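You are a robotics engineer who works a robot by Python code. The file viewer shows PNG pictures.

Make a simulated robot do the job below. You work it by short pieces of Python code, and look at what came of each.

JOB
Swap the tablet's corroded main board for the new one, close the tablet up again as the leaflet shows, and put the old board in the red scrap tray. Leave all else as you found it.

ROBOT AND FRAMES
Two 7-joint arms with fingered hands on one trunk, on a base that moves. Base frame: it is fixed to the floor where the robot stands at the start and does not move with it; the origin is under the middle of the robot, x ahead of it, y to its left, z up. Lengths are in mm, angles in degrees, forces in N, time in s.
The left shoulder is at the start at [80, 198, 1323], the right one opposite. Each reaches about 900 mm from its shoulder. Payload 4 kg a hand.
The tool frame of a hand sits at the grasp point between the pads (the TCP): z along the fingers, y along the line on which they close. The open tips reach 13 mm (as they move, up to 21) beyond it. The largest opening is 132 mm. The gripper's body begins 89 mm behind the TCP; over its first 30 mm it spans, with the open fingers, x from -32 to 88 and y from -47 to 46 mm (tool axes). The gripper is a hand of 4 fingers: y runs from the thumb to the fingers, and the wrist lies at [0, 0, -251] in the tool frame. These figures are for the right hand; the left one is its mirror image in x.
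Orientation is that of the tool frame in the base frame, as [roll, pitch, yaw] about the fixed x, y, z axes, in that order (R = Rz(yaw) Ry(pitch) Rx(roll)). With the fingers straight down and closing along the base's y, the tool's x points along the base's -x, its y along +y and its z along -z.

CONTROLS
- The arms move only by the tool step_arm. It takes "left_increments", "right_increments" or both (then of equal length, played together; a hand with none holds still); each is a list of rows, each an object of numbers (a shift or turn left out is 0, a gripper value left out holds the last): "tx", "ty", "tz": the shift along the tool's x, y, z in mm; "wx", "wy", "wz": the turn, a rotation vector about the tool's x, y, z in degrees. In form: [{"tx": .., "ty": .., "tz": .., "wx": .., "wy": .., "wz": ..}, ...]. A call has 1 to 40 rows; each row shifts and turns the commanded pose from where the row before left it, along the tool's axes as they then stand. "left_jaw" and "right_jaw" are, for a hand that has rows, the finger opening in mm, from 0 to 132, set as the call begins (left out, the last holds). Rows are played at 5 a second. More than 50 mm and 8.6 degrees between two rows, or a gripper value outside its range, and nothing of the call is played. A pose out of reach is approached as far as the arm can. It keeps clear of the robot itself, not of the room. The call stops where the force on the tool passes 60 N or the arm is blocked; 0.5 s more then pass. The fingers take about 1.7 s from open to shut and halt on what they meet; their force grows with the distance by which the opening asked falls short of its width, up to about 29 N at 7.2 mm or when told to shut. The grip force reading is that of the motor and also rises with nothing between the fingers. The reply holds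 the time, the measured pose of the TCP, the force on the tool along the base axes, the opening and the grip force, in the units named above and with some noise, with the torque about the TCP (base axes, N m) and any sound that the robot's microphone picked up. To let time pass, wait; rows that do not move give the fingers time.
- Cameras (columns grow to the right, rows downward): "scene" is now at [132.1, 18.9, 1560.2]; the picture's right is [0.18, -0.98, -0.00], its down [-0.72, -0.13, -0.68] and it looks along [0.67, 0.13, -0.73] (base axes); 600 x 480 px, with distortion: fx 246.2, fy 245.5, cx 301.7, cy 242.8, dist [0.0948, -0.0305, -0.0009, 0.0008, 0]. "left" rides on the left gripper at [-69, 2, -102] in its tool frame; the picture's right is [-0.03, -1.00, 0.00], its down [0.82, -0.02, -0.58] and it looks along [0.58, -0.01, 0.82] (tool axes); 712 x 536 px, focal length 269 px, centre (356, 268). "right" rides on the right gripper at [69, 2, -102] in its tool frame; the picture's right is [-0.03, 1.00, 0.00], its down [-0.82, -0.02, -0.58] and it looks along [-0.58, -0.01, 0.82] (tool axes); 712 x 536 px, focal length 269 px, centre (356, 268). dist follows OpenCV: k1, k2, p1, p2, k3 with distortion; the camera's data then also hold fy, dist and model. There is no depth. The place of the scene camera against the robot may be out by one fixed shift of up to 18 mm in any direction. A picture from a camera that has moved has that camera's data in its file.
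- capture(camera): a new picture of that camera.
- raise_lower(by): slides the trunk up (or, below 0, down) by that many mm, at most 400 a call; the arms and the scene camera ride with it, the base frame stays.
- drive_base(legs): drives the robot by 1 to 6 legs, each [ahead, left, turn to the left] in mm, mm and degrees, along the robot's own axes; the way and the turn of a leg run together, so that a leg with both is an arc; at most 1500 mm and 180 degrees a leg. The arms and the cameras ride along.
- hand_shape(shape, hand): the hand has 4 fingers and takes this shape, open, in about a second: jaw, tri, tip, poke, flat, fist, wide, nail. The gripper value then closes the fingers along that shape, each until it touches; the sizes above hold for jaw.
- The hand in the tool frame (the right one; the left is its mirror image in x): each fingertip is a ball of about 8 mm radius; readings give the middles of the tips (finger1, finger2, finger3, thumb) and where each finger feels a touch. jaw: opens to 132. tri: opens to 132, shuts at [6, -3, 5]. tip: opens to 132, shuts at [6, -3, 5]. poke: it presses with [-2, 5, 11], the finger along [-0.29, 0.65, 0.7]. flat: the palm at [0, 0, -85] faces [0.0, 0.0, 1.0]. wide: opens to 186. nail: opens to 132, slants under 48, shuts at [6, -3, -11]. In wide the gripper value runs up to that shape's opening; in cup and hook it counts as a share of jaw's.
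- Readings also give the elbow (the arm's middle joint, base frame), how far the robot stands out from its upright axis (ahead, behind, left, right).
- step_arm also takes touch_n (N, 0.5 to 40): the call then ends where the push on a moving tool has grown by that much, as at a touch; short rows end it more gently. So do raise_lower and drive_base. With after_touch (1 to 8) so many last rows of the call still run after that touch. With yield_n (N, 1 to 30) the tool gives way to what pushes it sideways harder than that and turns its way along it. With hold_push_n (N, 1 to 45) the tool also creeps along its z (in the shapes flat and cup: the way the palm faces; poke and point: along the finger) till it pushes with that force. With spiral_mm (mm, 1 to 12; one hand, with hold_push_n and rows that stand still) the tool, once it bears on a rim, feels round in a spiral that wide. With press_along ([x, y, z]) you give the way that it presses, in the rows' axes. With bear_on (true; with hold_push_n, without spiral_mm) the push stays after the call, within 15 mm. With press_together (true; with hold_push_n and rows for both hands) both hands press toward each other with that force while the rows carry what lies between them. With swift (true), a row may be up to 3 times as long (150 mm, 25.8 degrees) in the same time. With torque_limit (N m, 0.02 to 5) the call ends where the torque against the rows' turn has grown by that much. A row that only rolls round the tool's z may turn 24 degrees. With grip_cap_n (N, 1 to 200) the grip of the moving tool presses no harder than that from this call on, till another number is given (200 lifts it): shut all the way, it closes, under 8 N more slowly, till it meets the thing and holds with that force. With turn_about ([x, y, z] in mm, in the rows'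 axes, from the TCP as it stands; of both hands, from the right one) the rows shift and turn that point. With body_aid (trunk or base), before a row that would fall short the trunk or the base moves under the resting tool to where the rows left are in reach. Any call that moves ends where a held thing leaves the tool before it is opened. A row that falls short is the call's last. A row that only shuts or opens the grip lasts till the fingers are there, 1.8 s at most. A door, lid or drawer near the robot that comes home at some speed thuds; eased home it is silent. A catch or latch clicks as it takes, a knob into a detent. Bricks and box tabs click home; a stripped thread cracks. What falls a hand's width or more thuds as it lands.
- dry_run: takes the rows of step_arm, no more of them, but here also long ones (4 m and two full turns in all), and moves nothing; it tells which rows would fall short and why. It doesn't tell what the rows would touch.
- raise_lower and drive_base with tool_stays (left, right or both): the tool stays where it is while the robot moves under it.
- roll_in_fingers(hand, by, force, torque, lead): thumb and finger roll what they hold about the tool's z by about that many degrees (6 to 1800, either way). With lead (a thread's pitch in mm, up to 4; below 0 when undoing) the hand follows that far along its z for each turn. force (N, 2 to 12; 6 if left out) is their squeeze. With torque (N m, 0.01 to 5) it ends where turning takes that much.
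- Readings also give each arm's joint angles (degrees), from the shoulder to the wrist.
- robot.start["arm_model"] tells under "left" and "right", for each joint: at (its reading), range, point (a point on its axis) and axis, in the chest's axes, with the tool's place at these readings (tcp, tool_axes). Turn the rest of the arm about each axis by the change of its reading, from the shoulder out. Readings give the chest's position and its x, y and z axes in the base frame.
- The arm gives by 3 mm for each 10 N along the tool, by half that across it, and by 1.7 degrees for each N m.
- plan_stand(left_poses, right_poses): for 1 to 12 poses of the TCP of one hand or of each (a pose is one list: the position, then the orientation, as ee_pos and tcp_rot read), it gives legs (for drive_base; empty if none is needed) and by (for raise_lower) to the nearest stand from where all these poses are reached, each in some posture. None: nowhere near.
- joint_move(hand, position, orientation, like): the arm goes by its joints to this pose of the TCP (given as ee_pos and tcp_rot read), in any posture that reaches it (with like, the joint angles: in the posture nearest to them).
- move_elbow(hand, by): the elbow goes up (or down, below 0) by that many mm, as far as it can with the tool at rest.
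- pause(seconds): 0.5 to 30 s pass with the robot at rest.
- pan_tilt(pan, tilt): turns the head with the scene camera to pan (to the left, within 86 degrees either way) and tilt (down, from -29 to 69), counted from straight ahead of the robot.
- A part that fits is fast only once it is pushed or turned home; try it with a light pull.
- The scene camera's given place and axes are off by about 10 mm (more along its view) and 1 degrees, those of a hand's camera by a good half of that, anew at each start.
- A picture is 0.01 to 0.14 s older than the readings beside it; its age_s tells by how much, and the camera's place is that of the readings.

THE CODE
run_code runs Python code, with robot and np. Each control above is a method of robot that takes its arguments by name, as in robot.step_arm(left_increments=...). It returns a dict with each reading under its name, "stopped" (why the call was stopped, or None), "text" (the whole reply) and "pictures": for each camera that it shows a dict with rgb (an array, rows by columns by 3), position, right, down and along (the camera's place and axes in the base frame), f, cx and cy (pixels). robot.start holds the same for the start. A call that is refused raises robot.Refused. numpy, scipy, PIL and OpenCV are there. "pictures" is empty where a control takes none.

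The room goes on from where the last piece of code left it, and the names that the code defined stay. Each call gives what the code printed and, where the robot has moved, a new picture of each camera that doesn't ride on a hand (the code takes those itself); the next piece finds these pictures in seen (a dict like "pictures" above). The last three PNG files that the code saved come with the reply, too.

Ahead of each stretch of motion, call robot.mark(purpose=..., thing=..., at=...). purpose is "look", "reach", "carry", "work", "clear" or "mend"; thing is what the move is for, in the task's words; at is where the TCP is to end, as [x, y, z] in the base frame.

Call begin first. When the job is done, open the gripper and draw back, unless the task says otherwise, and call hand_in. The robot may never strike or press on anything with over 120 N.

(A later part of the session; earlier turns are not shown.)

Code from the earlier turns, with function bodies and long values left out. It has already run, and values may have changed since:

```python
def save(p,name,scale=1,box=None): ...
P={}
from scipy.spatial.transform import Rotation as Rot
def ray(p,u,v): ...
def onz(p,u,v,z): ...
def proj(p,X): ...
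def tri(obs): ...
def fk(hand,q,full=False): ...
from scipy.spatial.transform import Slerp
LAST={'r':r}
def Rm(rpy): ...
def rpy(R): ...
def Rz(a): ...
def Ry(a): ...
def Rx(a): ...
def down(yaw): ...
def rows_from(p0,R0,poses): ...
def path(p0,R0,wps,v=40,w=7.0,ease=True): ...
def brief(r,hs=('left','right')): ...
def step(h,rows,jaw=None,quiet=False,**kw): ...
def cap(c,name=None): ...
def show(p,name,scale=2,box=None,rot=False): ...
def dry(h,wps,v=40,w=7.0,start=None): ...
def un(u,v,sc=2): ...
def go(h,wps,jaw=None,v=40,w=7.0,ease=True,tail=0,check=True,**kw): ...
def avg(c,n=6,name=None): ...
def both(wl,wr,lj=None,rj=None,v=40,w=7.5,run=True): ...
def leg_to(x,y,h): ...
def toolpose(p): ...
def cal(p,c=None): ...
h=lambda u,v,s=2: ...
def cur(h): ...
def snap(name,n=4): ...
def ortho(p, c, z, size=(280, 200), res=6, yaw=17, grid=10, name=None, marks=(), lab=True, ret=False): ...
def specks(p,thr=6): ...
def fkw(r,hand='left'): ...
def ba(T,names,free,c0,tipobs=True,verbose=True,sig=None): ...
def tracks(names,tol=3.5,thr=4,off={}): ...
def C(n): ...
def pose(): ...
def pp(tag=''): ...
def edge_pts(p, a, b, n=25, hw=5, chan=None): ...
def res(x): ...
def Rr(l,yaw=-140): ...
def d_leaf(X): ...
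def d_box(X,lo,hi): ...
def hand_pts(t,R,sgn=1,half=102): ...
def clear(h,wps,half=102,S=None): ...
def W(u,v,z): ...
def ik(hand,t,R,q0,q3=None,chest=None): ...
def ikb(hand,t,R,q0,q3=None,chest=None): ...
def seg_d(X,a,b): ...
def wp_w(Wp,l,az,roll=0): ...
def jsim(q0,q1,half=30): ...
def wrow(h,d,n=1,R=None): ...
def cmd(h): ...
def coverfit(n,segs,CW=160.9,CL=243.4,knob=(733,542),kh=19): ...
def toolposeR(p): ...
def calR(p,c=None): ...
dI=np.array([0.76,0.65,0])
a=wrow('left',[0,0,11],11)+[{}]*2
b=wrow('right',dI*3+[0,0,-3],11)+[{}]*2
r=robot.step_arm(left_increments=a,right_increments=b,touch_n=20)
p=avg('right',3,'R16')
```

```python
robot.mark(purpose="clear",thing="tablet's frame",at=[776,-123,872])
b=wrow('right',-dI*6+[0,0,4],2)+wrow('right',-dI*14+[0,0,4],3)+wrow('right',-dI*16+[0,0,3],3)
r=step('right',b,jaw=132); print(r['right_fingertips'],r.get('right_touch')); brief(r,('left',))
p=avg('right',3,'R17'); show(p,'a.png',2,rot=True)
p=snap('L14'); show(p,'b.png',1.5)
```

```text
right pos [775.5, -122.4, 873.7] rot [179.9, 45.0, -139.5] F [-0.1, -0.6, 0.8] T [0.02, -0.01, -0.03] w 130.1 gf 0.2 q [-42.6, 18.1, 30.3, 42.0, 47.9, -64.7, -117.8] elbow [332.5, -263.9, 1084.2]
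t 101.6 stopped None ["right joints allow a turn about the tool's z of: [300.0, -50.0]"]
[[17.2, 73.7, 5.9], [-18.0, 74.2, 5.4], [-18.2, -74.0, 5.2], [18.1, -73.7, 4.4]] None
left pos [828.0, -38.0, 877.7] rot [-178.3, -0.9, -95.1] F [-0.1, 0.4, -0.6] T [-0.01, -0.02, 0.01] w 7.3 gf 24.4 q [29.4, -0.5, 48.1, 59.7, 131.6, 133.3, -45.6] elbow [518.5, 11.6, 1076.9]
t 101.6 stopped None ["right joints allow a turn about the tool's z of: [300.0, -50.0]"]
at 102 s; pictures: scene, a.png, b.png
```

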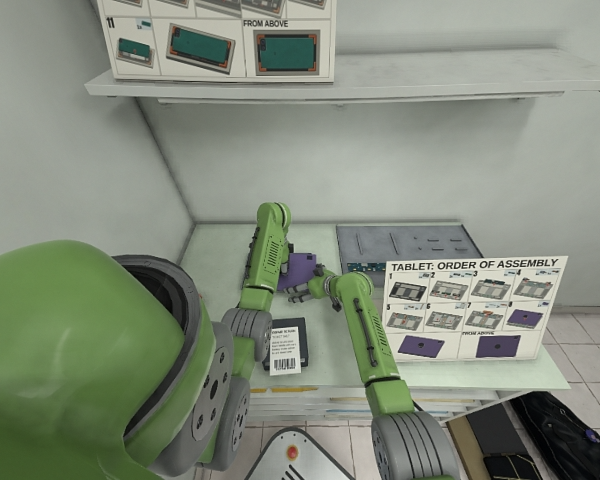

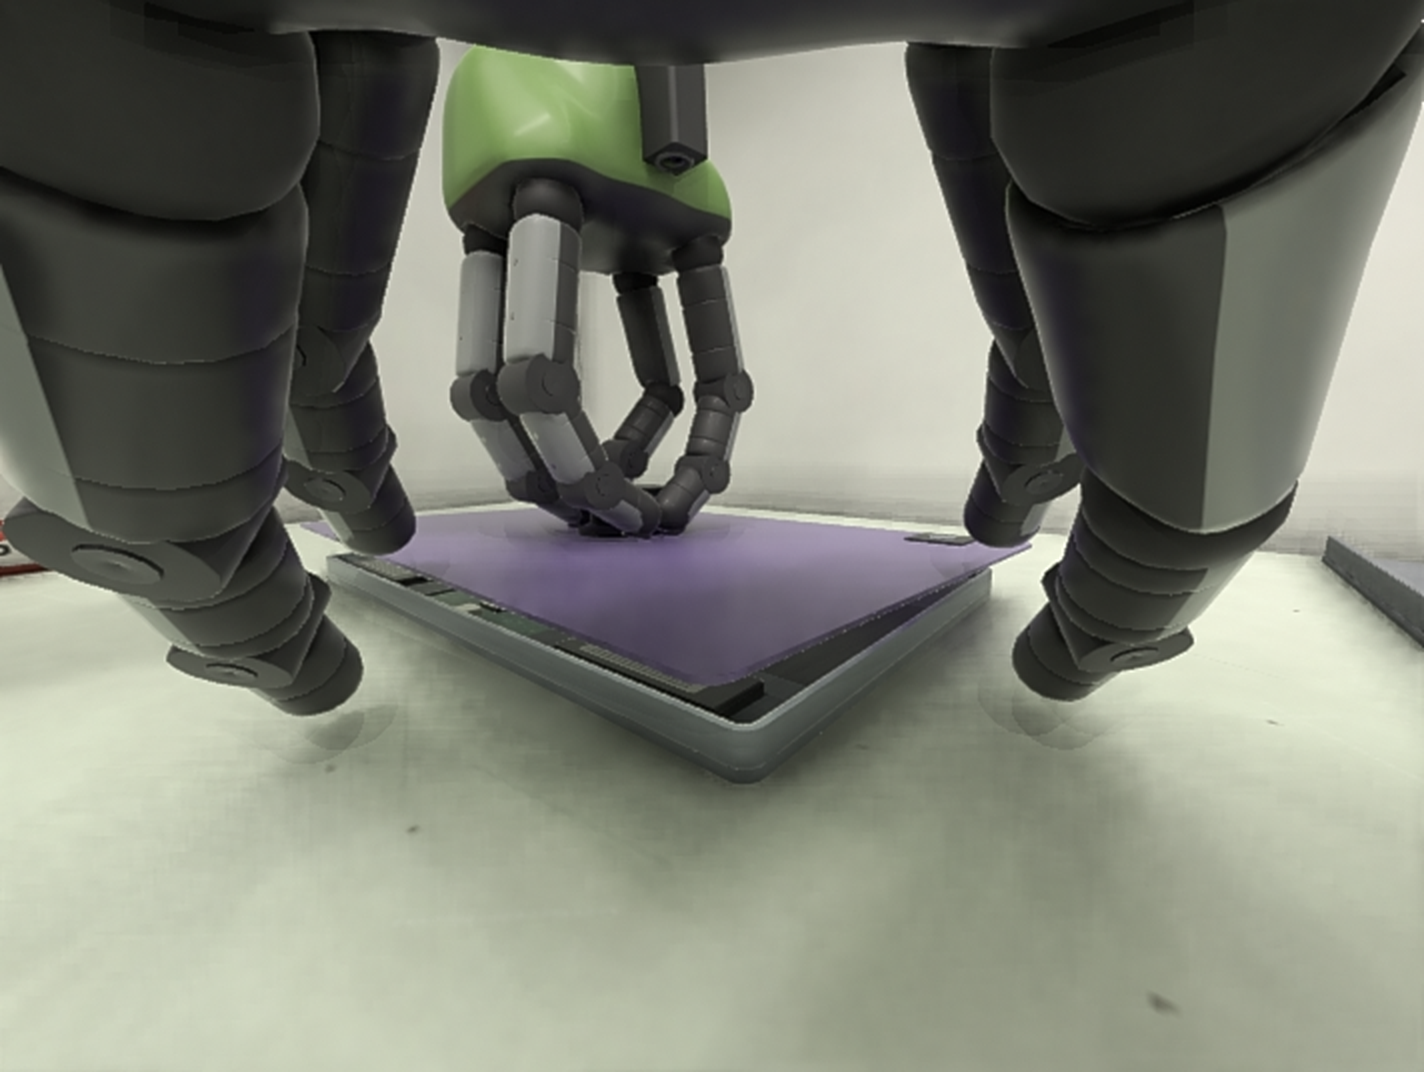

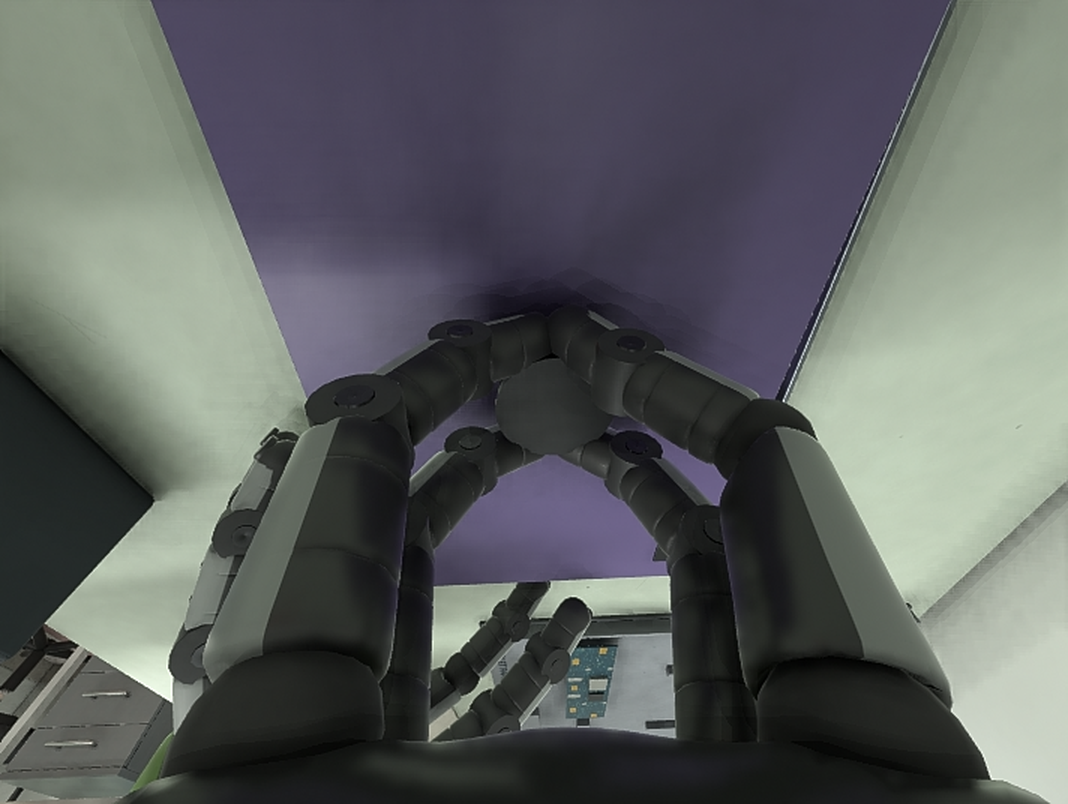

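```python
q=calR(P['R10']); print('room corner',onz(q,*un(535,536),840),'left wall',onz(q,*un(330,570),840),'red',onz(q,*un(158,636),840),onz(q,*un(5,668),840))
print('wall',onz(cal(P['L14']),*h(1060,487,1.5),840))
x=coverfit('L14',[((206,10),(404,520)),((1259,10),(1042,515)),((585,779),(690,775))],knob=(737,541))
Rin=Rot.from_rotvec(np.radians(x[3:6])).as_matrix(); Rt=down(0)@Rin.T; print(rpy(Rt))
def slerp(A,B,k): return Slerp([0,1],Rot.from_matrix([A,B]))(k).as_matrix()
R0=cur('left')[1]
wl=[([838,-15,905],slerp(R0,Rt,0.06)),([880,120,912],slerp(R0,Rt,0.8)),([905,205,895],Rt),([905,207,862],Rt)]
robot.mark(purpose="carry",thing="tablet's back cover",at=[905,207,853])
go('left',wl,v=30,w=7); pp()
p=snap('L15'); show(p,'a.png',1.5)
p=avg('right',3,'R18'); show(p,'b.png',2,rot=True)
```

```text
room corner [1033.87  360.86  840.  ] left wall [827.39 354.88 840.  ] red [711.11 238.66 840.  ] [656.96 235.43 840.  ]
wall [1097.12 -143.42  840.  ]
[-3.27 -0.75 10.95 -2.11  0.28 -1.68] 1.871304137472535
[-177.89    0.31   -1.68]
left pos [905.4, 206.1, 857.8] rot [-177.9, 0.1, -1.7] F [-0.2, 0.4, -0.3] T [-0.02, -0.01, 0.0] w 7.4 gf 24.4 q [55.1, 34.2, 15.8, 47.3, 137.8, 118.8, 30.6] elbow [610.6, 105.3, 1109.4]
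t 105.5 stopped None ["left joints allow a turn about the tool's z of: [210.0, -140.0]"]
 pose [905.87 206.01 857.92] [ 2.05  0.09 -1.69]
at 106 s; pictures: scene, a.png, b.png
```

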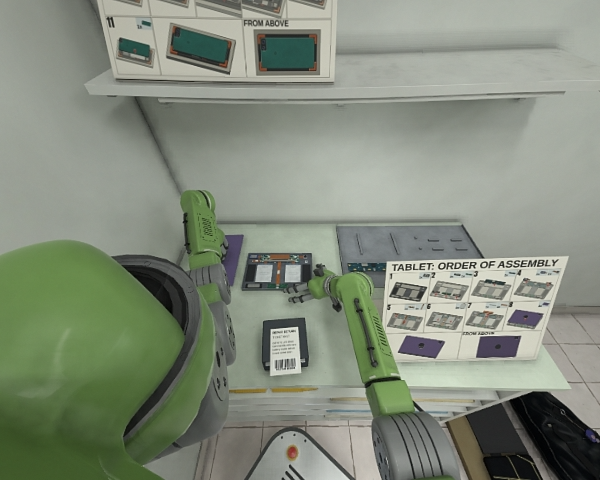

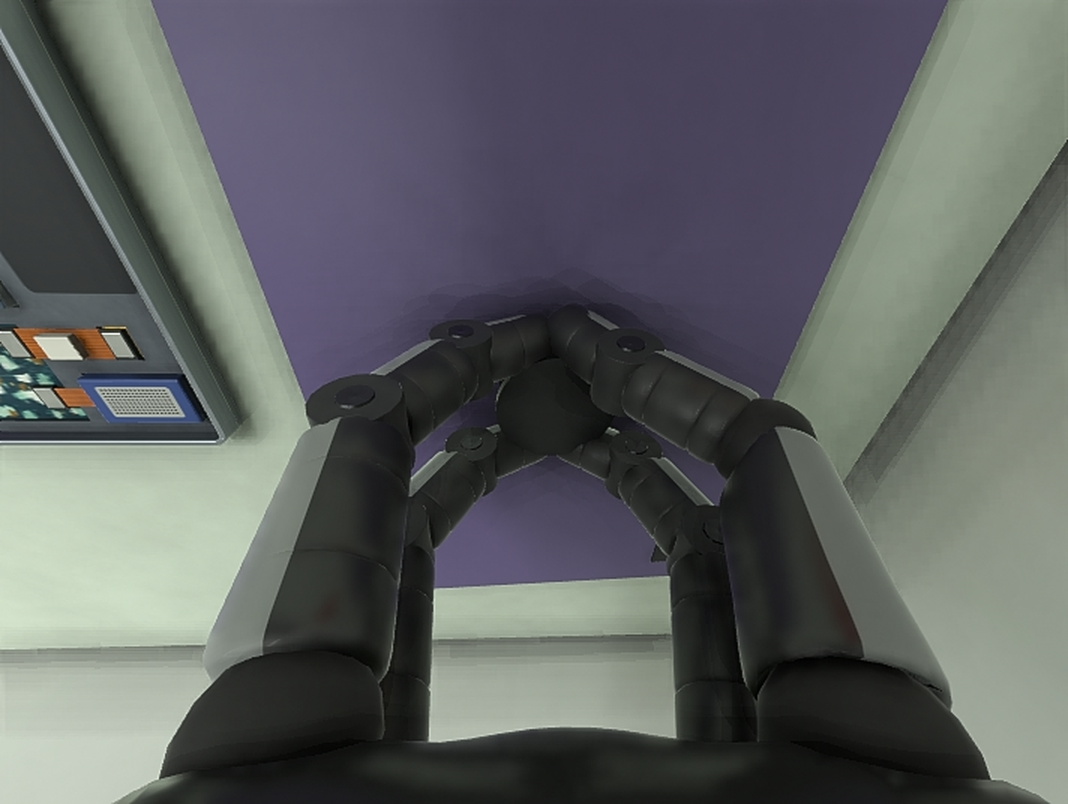

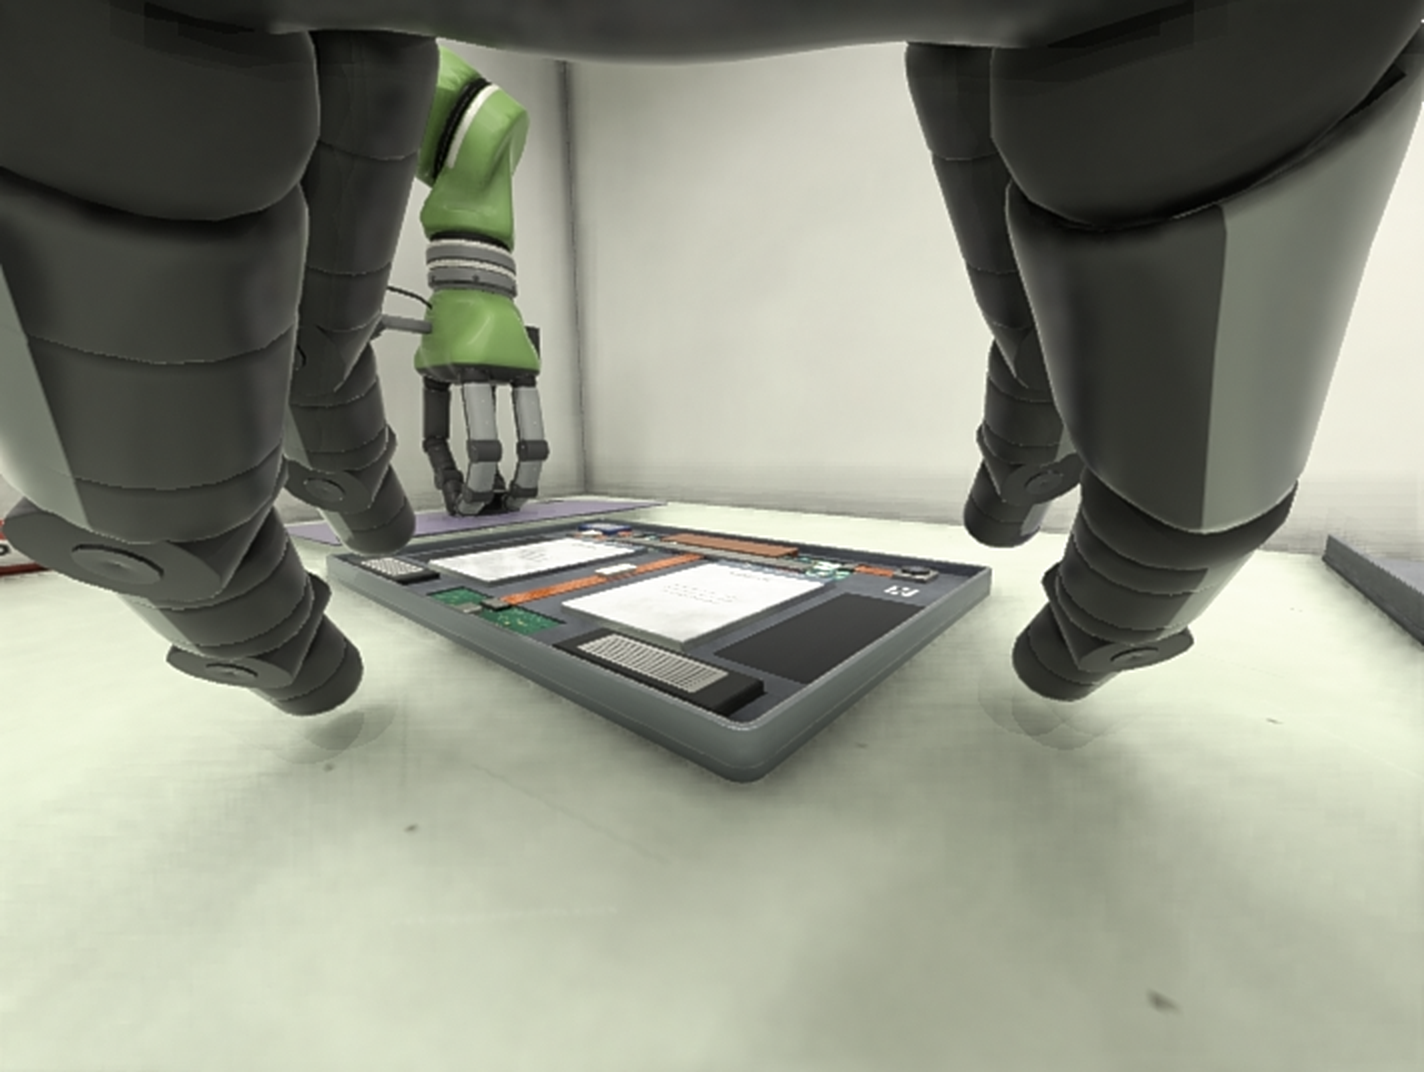

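```python
def go(h,wps,jaw=None,v=40,w=7.0,ease=True,tail=0,check=True,base='cmd',**kw):
    p0,R0=cur(h)
    if base=='cmd': p0=cmd(h)
    rows=rows_from(p0,R0,path(p0,R0,wps,v,w,ease))+[{}]*tail
    if check:
        t=robot.dry_run(**{h+'_increments':rows})['text']
        if 'every row is in reach' not in t: raise RuntimeError('NOT MOVED: '+t)
    return step(h,rows,jaw,**kw)
r=step('left',wrow('left',[0,0,-9],9),touch_n=2.5); pp(); print(cmd('left'))
p=snap('L16')
p=avg('right',3,'R19'); show(p,'b.png',5,(380,220,600,320),rot=True)
```

```text
left pos [906.1, 207.7, 855.7] rot [-177.7, -0.1, -1.7] F [1.2, -0.3, 1.6] T [0.18, -0.02, -0.04] w 7.5 gf 23.9 q [55.2, 34.3, 15.3, 47.1, 138.1, 117.9, 31.0] elbow [610.0, 106.0, 1109.3]
t 107.6 stopped stopped in row 8 (left hand): the force on the tool changed by as much as was asked; the commanded pose now lies on the row's line, as far along as the tool got ["left joints allow a turn about the tool's z of: [210.0, -140.0]", "stopped in row 8 (left hand): the force on the tool changed by as much as was asked; the commanded pose now lies on the row's line, as far along as the tool got"]
 pose [906.67 208.5  855.19] [ 2.24  0.04 -1.73]
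[904.01 207.2  854.63]
at 108 s; pictures: scene, b.png
```

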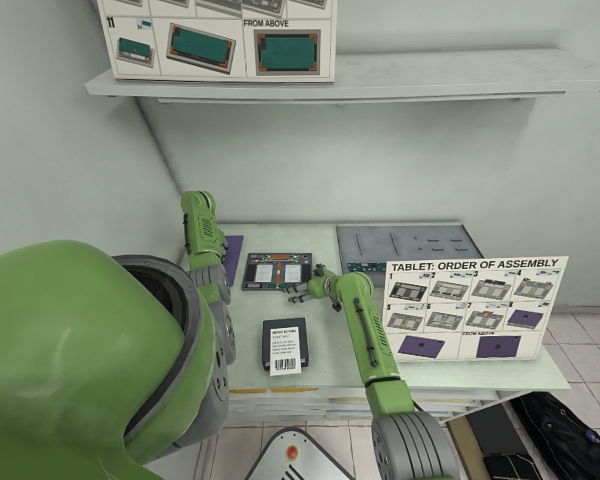

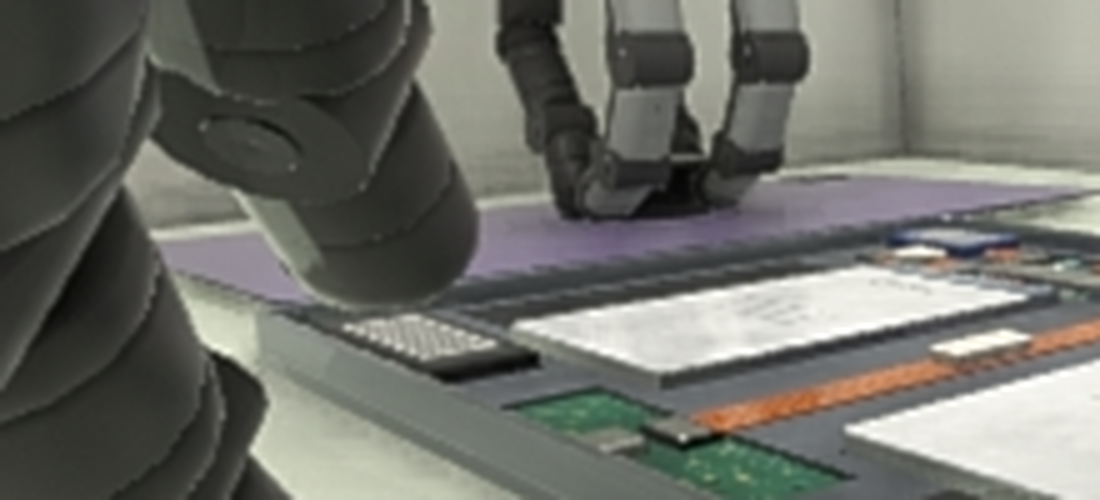

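```python
robot.mark(purpose="clear",thing="tablet's back cover",at=[905,207,900])
r=step('left',[{}]+wrow('left',[0,0,3],3)+[{}],jaw=70,grip_cap_n=200); print(r['left_fingertips'],r.get('left_touch'))
p=snap('L17',2)
robot.mark(purpose="reach",thing="copper plate",at=[850,-15,940])
go('left',[([905,207,890],down(0)),([885,130,935],down(-2)),([850,-15,940],down(-5))],jaw=132,v=35); pp()
p=snap('L18',6); show(p,'a.png',2.2,rot=True)
```

```text
left pos [906.4, 206.1, 858.9] rot [-178.2, 0.2, -1.8] F [0.3, -0.4, 2.5] T [-0.16, -0.01, -0.02] w 68.4 gf 0.0 q [55.3, 34.5, 15.5, 46.9, 138.2, 118.6, 30.6] elbow [610.8, 105.7, 1106.9]
t 109.7 stopped None ["left joints allow a turn about the tool's z of: [210.0, -140.0]"]
[[-17.3, 39.2, 4.5], [18.1, 41.3, 5.0], [18.4, -42.4, 4.7], [-19.2, -43.4, 4.8]] [[-17.0, 41.6, 11.7], [18.1, 41.9, 13.6], None, None]
left pos [850.1, -16.2, 939.5] rot [179.9, 0.1, -4.7] F [0.2, -0.7, -0.2] T [-0.01, 0.02, -0.02] w 131.6 gf 0.0 q [32.1, 9.2, 45.3, 60.6, 114.9, 153.9, 26.0] elbow [559.4, 15.3, 1097.3]
t 112.3 stopped None ["left joints allow a turn about the tool's z of: [220.0, -150.0]"]
 pose [850.83 -16.   939.86] [-0.16  0.2  -4.59]
at 112 s; pictures: scene, a.png
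```

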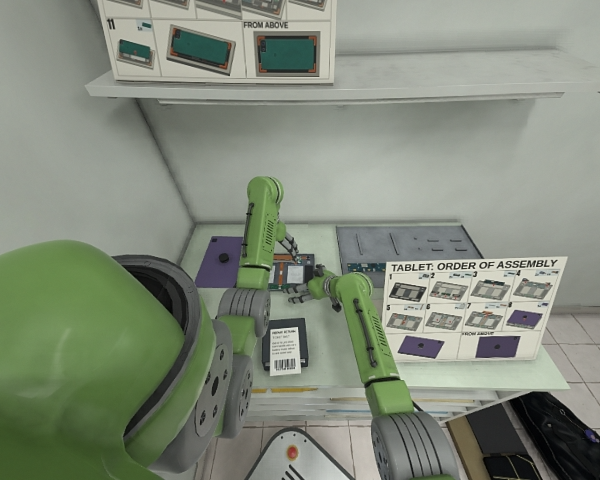

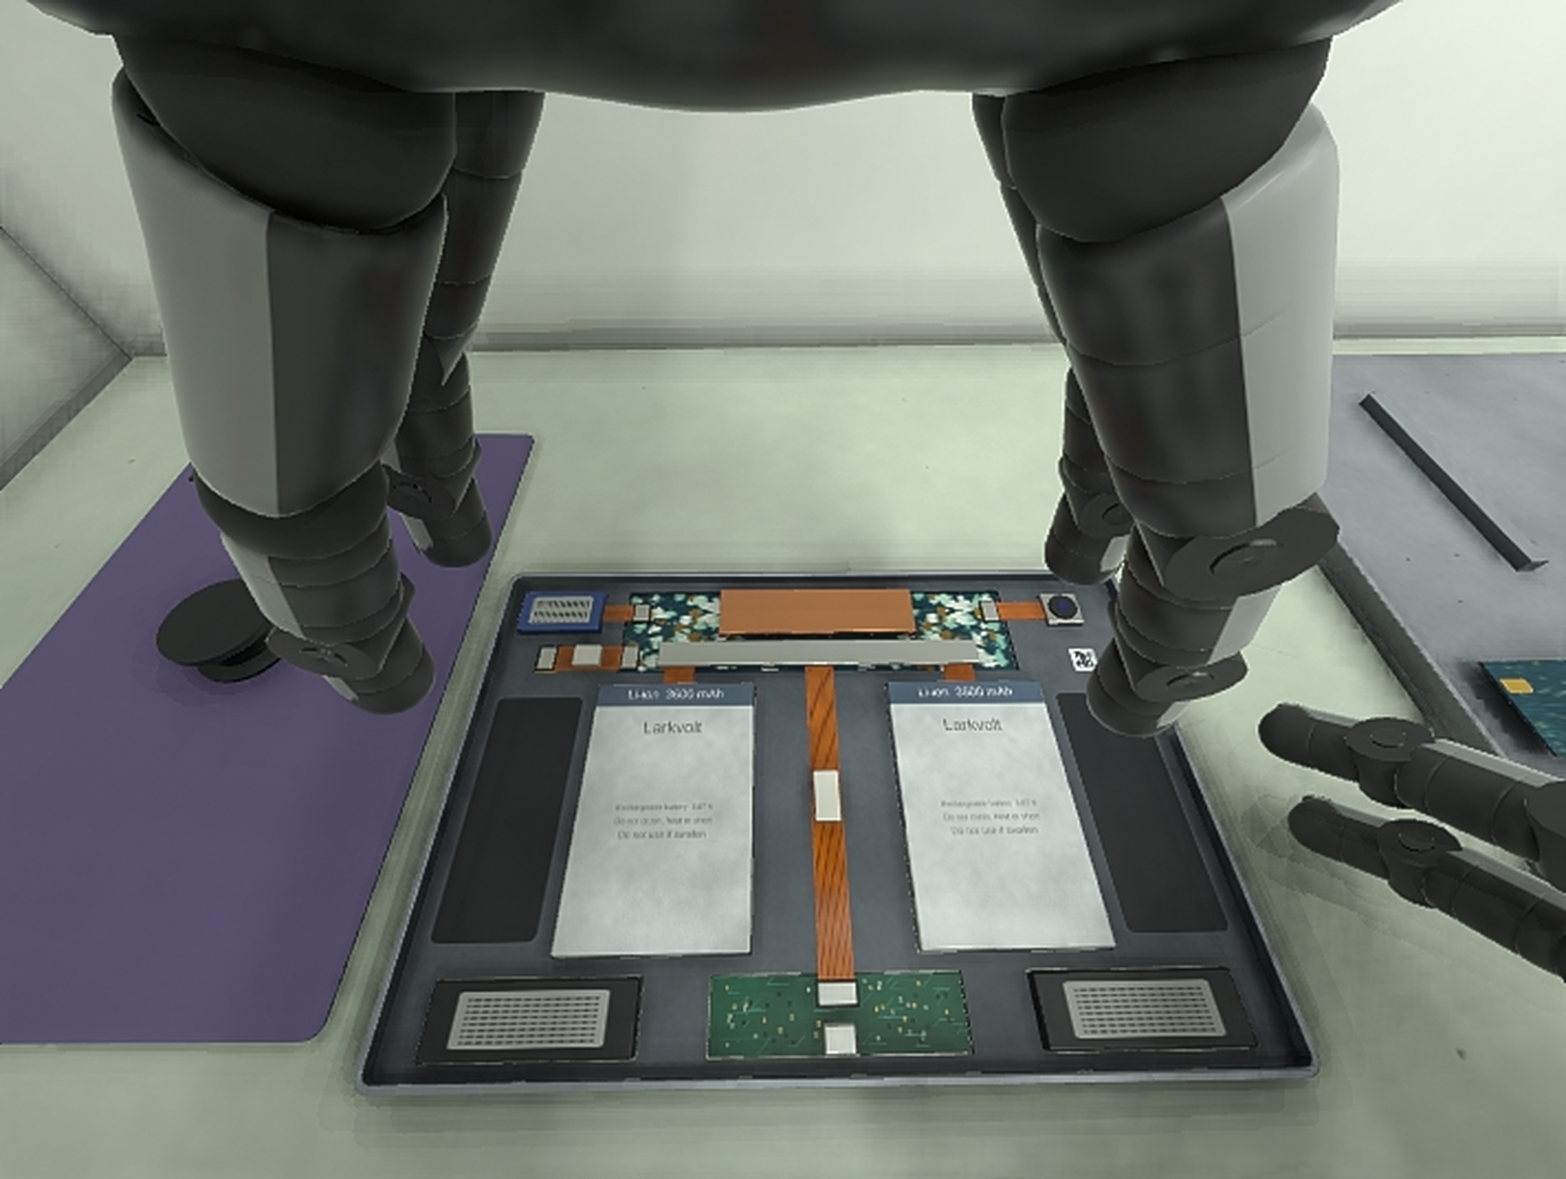

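```python
def unr(u,v,sc): return 711-((u+0.5)/sc-0.5),535-((v+0.5)/sc-0.5)
q=C('L18')
cs=[onz(q,*unr(u,v,2.2),850.3) for u,v in [(352,1098),(1325,1082),(1118,571),(512,575)]]
print(np.array(cs)); c0=np.mean(cs,0); d=(cs[1]-cs[0])+(cs[2]-cs[3]); print(c0,np.degrees(np.arctan2(d[1],d[0])))
TY=np.degrees(np.arctan2(d[1],d[0]))+90
ortho(q,c0,848,(270,184),6.5,TY,10,'a.png');
show(P['L18'],'b.png',7,(190,215,490,285),rot=True)
```

```text
[[ 767.05   89.03  850.3 ]
 [ 756.9  -152.69  850.3 ]
 [ 917.29 -161.71  850.3 ]
 [ 926.27   83.33  850.3 ]]
[841.88 -35.51 850.3 ] -92.25057758658467
at 112 s; pictures: a.png
```

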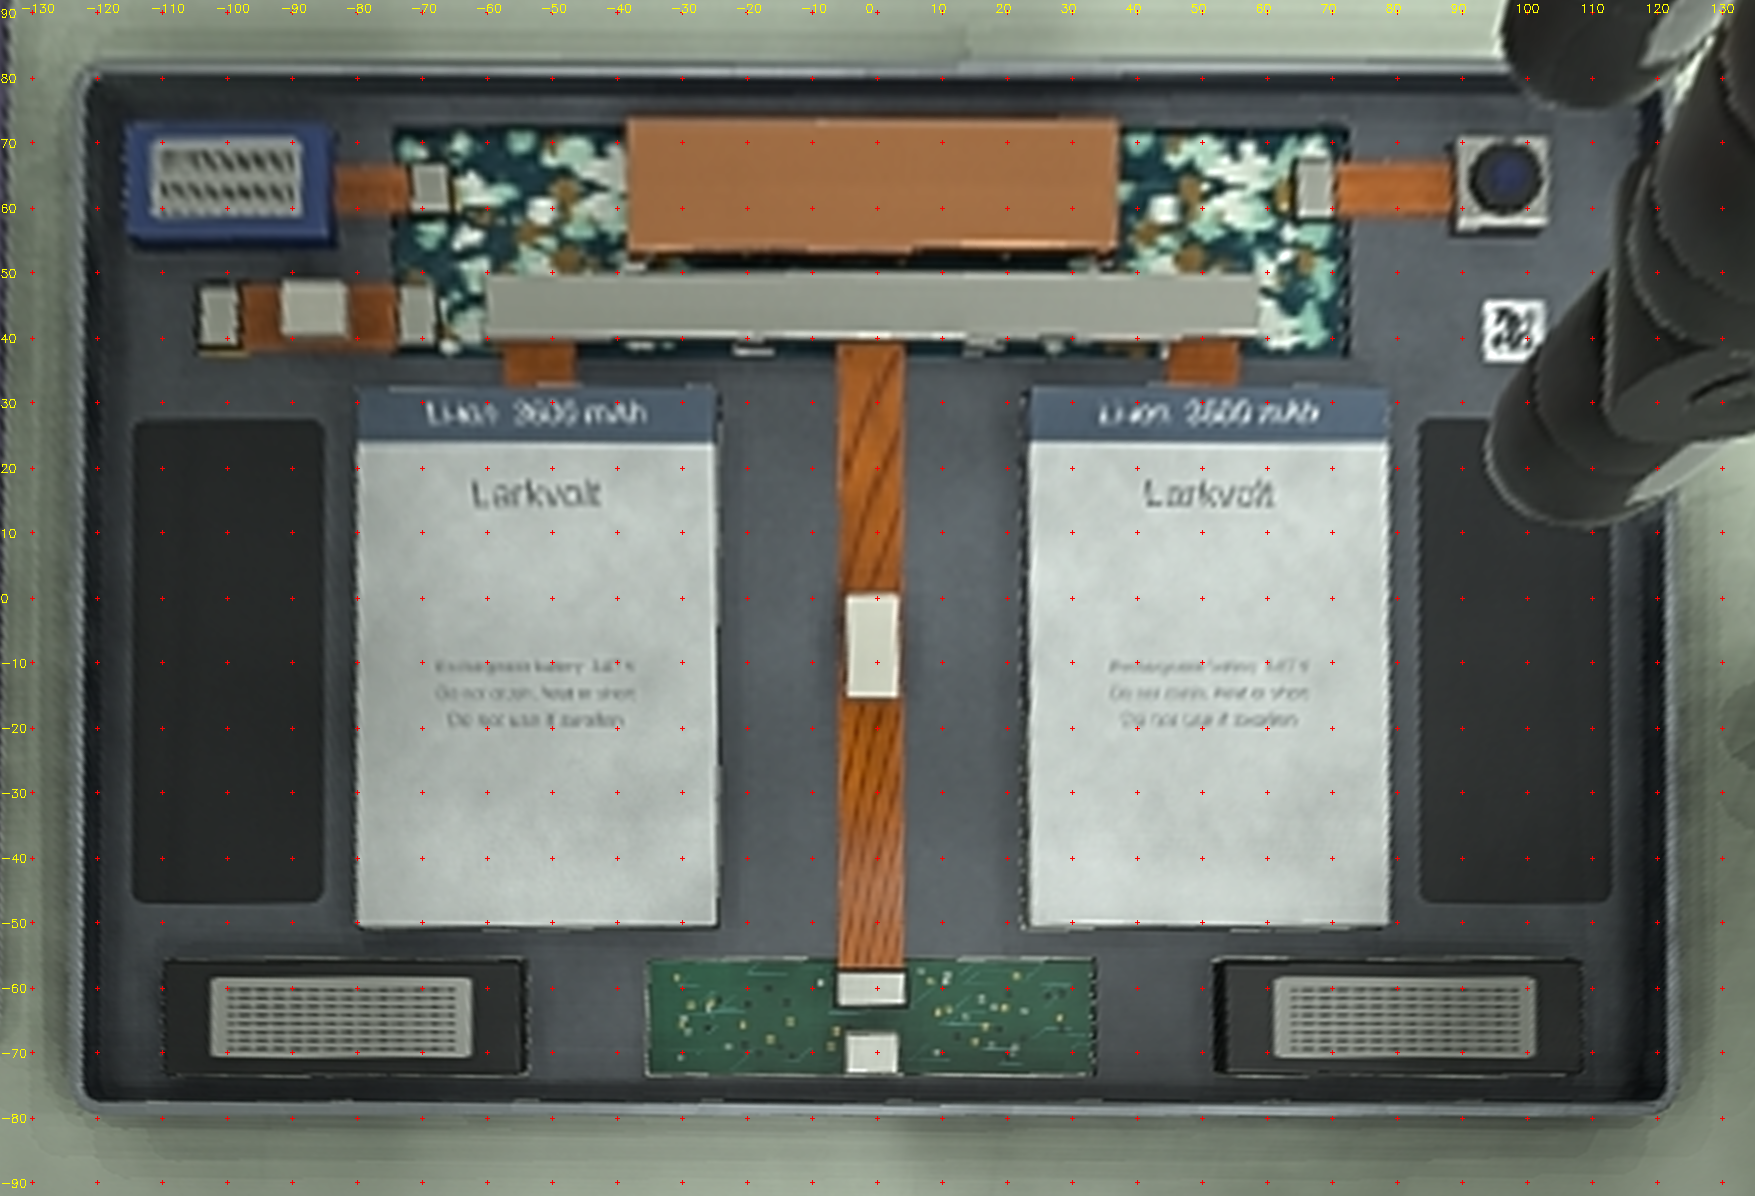

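```python
TF={'c':np.array([c0[0],c0[1],0.]),'yaw':TY}
def UV(T=None):
    T=T or TF; V=np.array([np.cos(np.radians(T['yaw'])),np.sin(np.radians(T['yaw'])),0]); return np.array([V[1],-V[0],0]),V
def W(u,v,z,T=None):
    T=T or TF; U,V=UV(T); return T['c']+u*U+v*V+np.array([0,0,z])
def toT(X,T=None):
    T=T or TF; U,V=UV(T); d=np.array(X)-T['c']; return np.stack([d@U,d@V,d[...,2]],-1)
TF['c']=W(-0.7,1.2,0)
r=robot.hand_shape(shape='nail',hand='left'); LAST['r']=r; print(r['left_fingertips'])
tg=W(0,62+17,885); robot.mark(purpose="reach",thing="copper plate",at=W(0,79,862).tolist())
r=go('left',[(tg,down(TF['yaw']))],jaw=88,v=22); pp(); print(r['left_fingertips'])
p=snap('L19',6); show(p,'a.png',2.2,rot=True)
```

```text
[[-17.4, 73.8, 5.3], [17.7, 73.0, 5.7], [18.3, -73.9, 5.2], [-18.3, -73.7, 5.1]]
left pos [921.9, -39.2, 884.9] rot [-179.9, 0.1, -2.6] F [-0.2, 0.1, 0.4] T [0.04, -0.01, 0.04] w 85.9 gf 0.1 q [30.4, 32.2, 20.3, 49.7, 134.3, 127.8, 49.3] elbow [613.4, -0.1, 1109.4]
t 115.0 stopped None ["left joints allow a turn about the tool's z of: [230.0, -120.0]"]
 pose [923.77 -37.52 885.01] [ 0.11  0.08 -2.58]
[[-17.7, 52.4, 6.4], [17.3, 50.8, 5.9], [17.8, -52.2, 5.9], [-19.1, -52.4, 5.6]]
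at 115 s; pictures: scene, a.png
```

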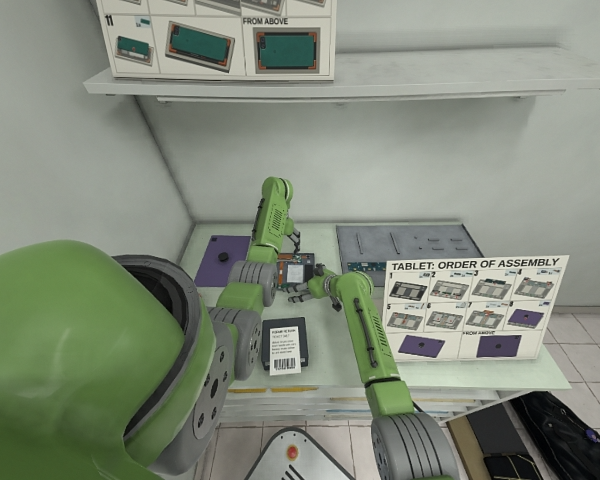

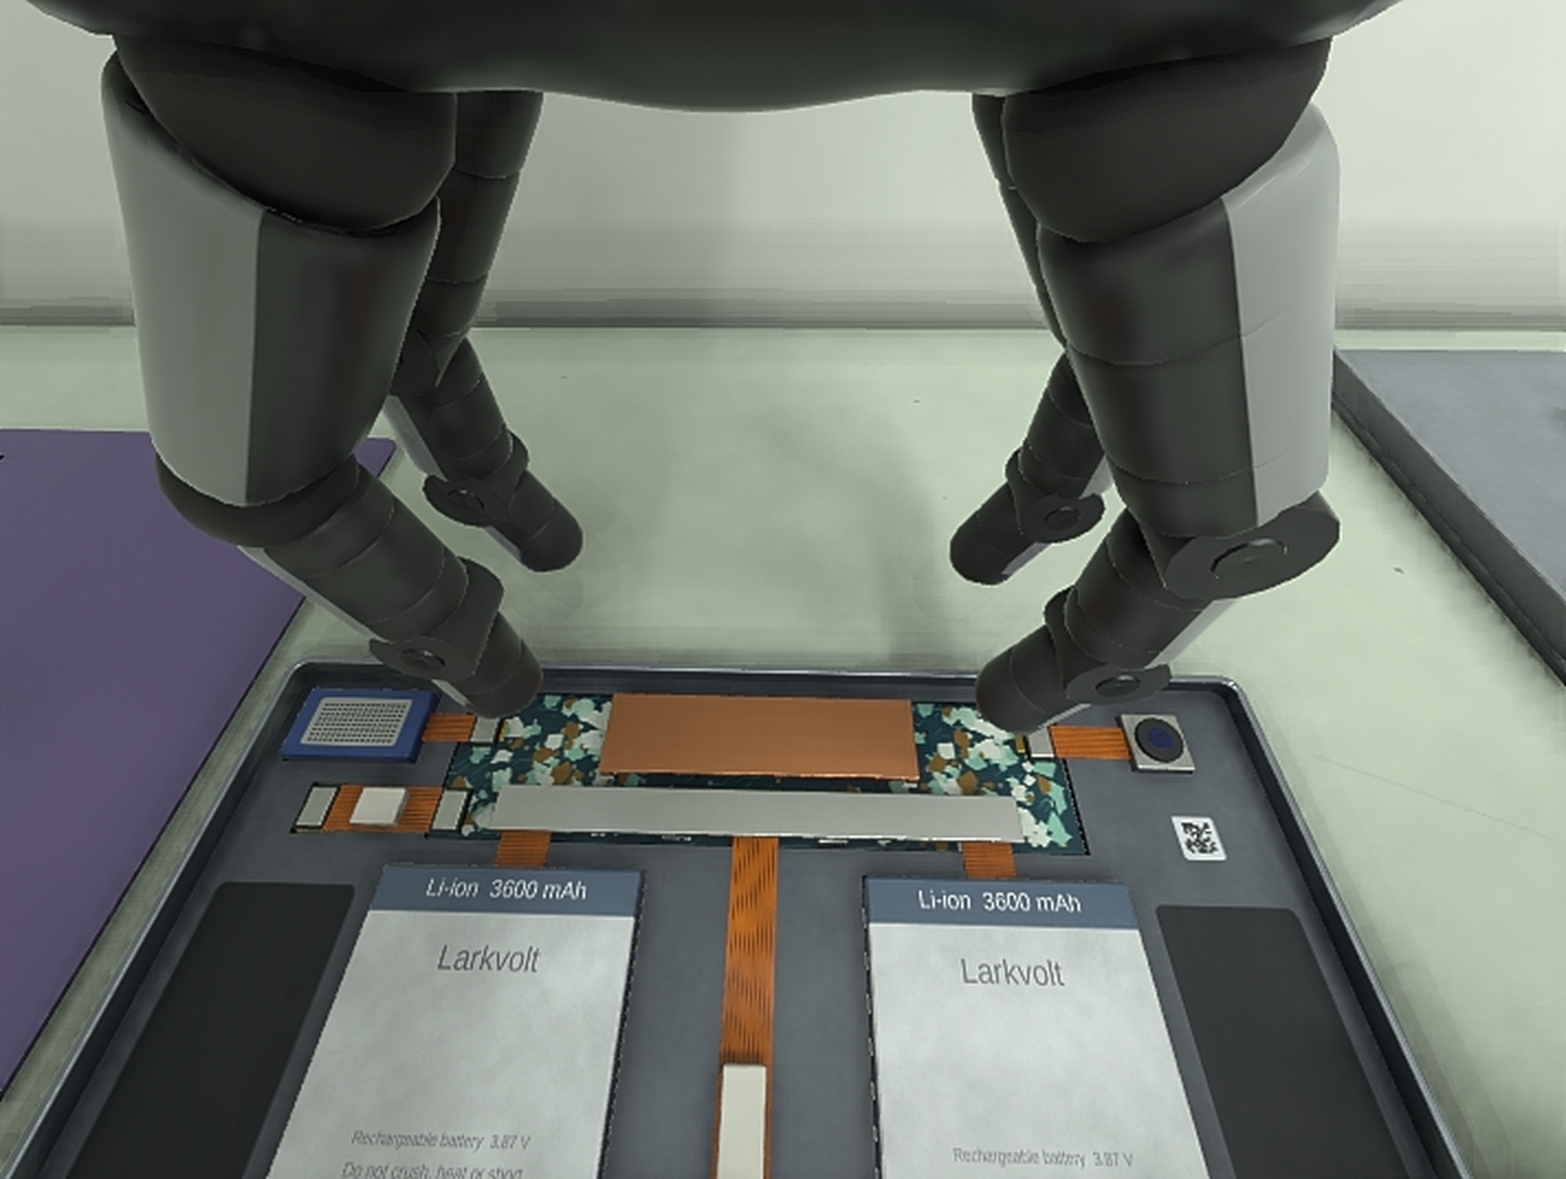

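```python
p=avg('right',8,'R20')
show(p,'a.png',9,(205,170,395,290),rot=True)
show(P['L19'],'b.png',8,(350,135,590,245),rot=True)
show(P['L19'],'c.png',8,(140,125,380,235),rot=True)
```

```text
at 115 s; pictures: a.png, b.png, c.png
```

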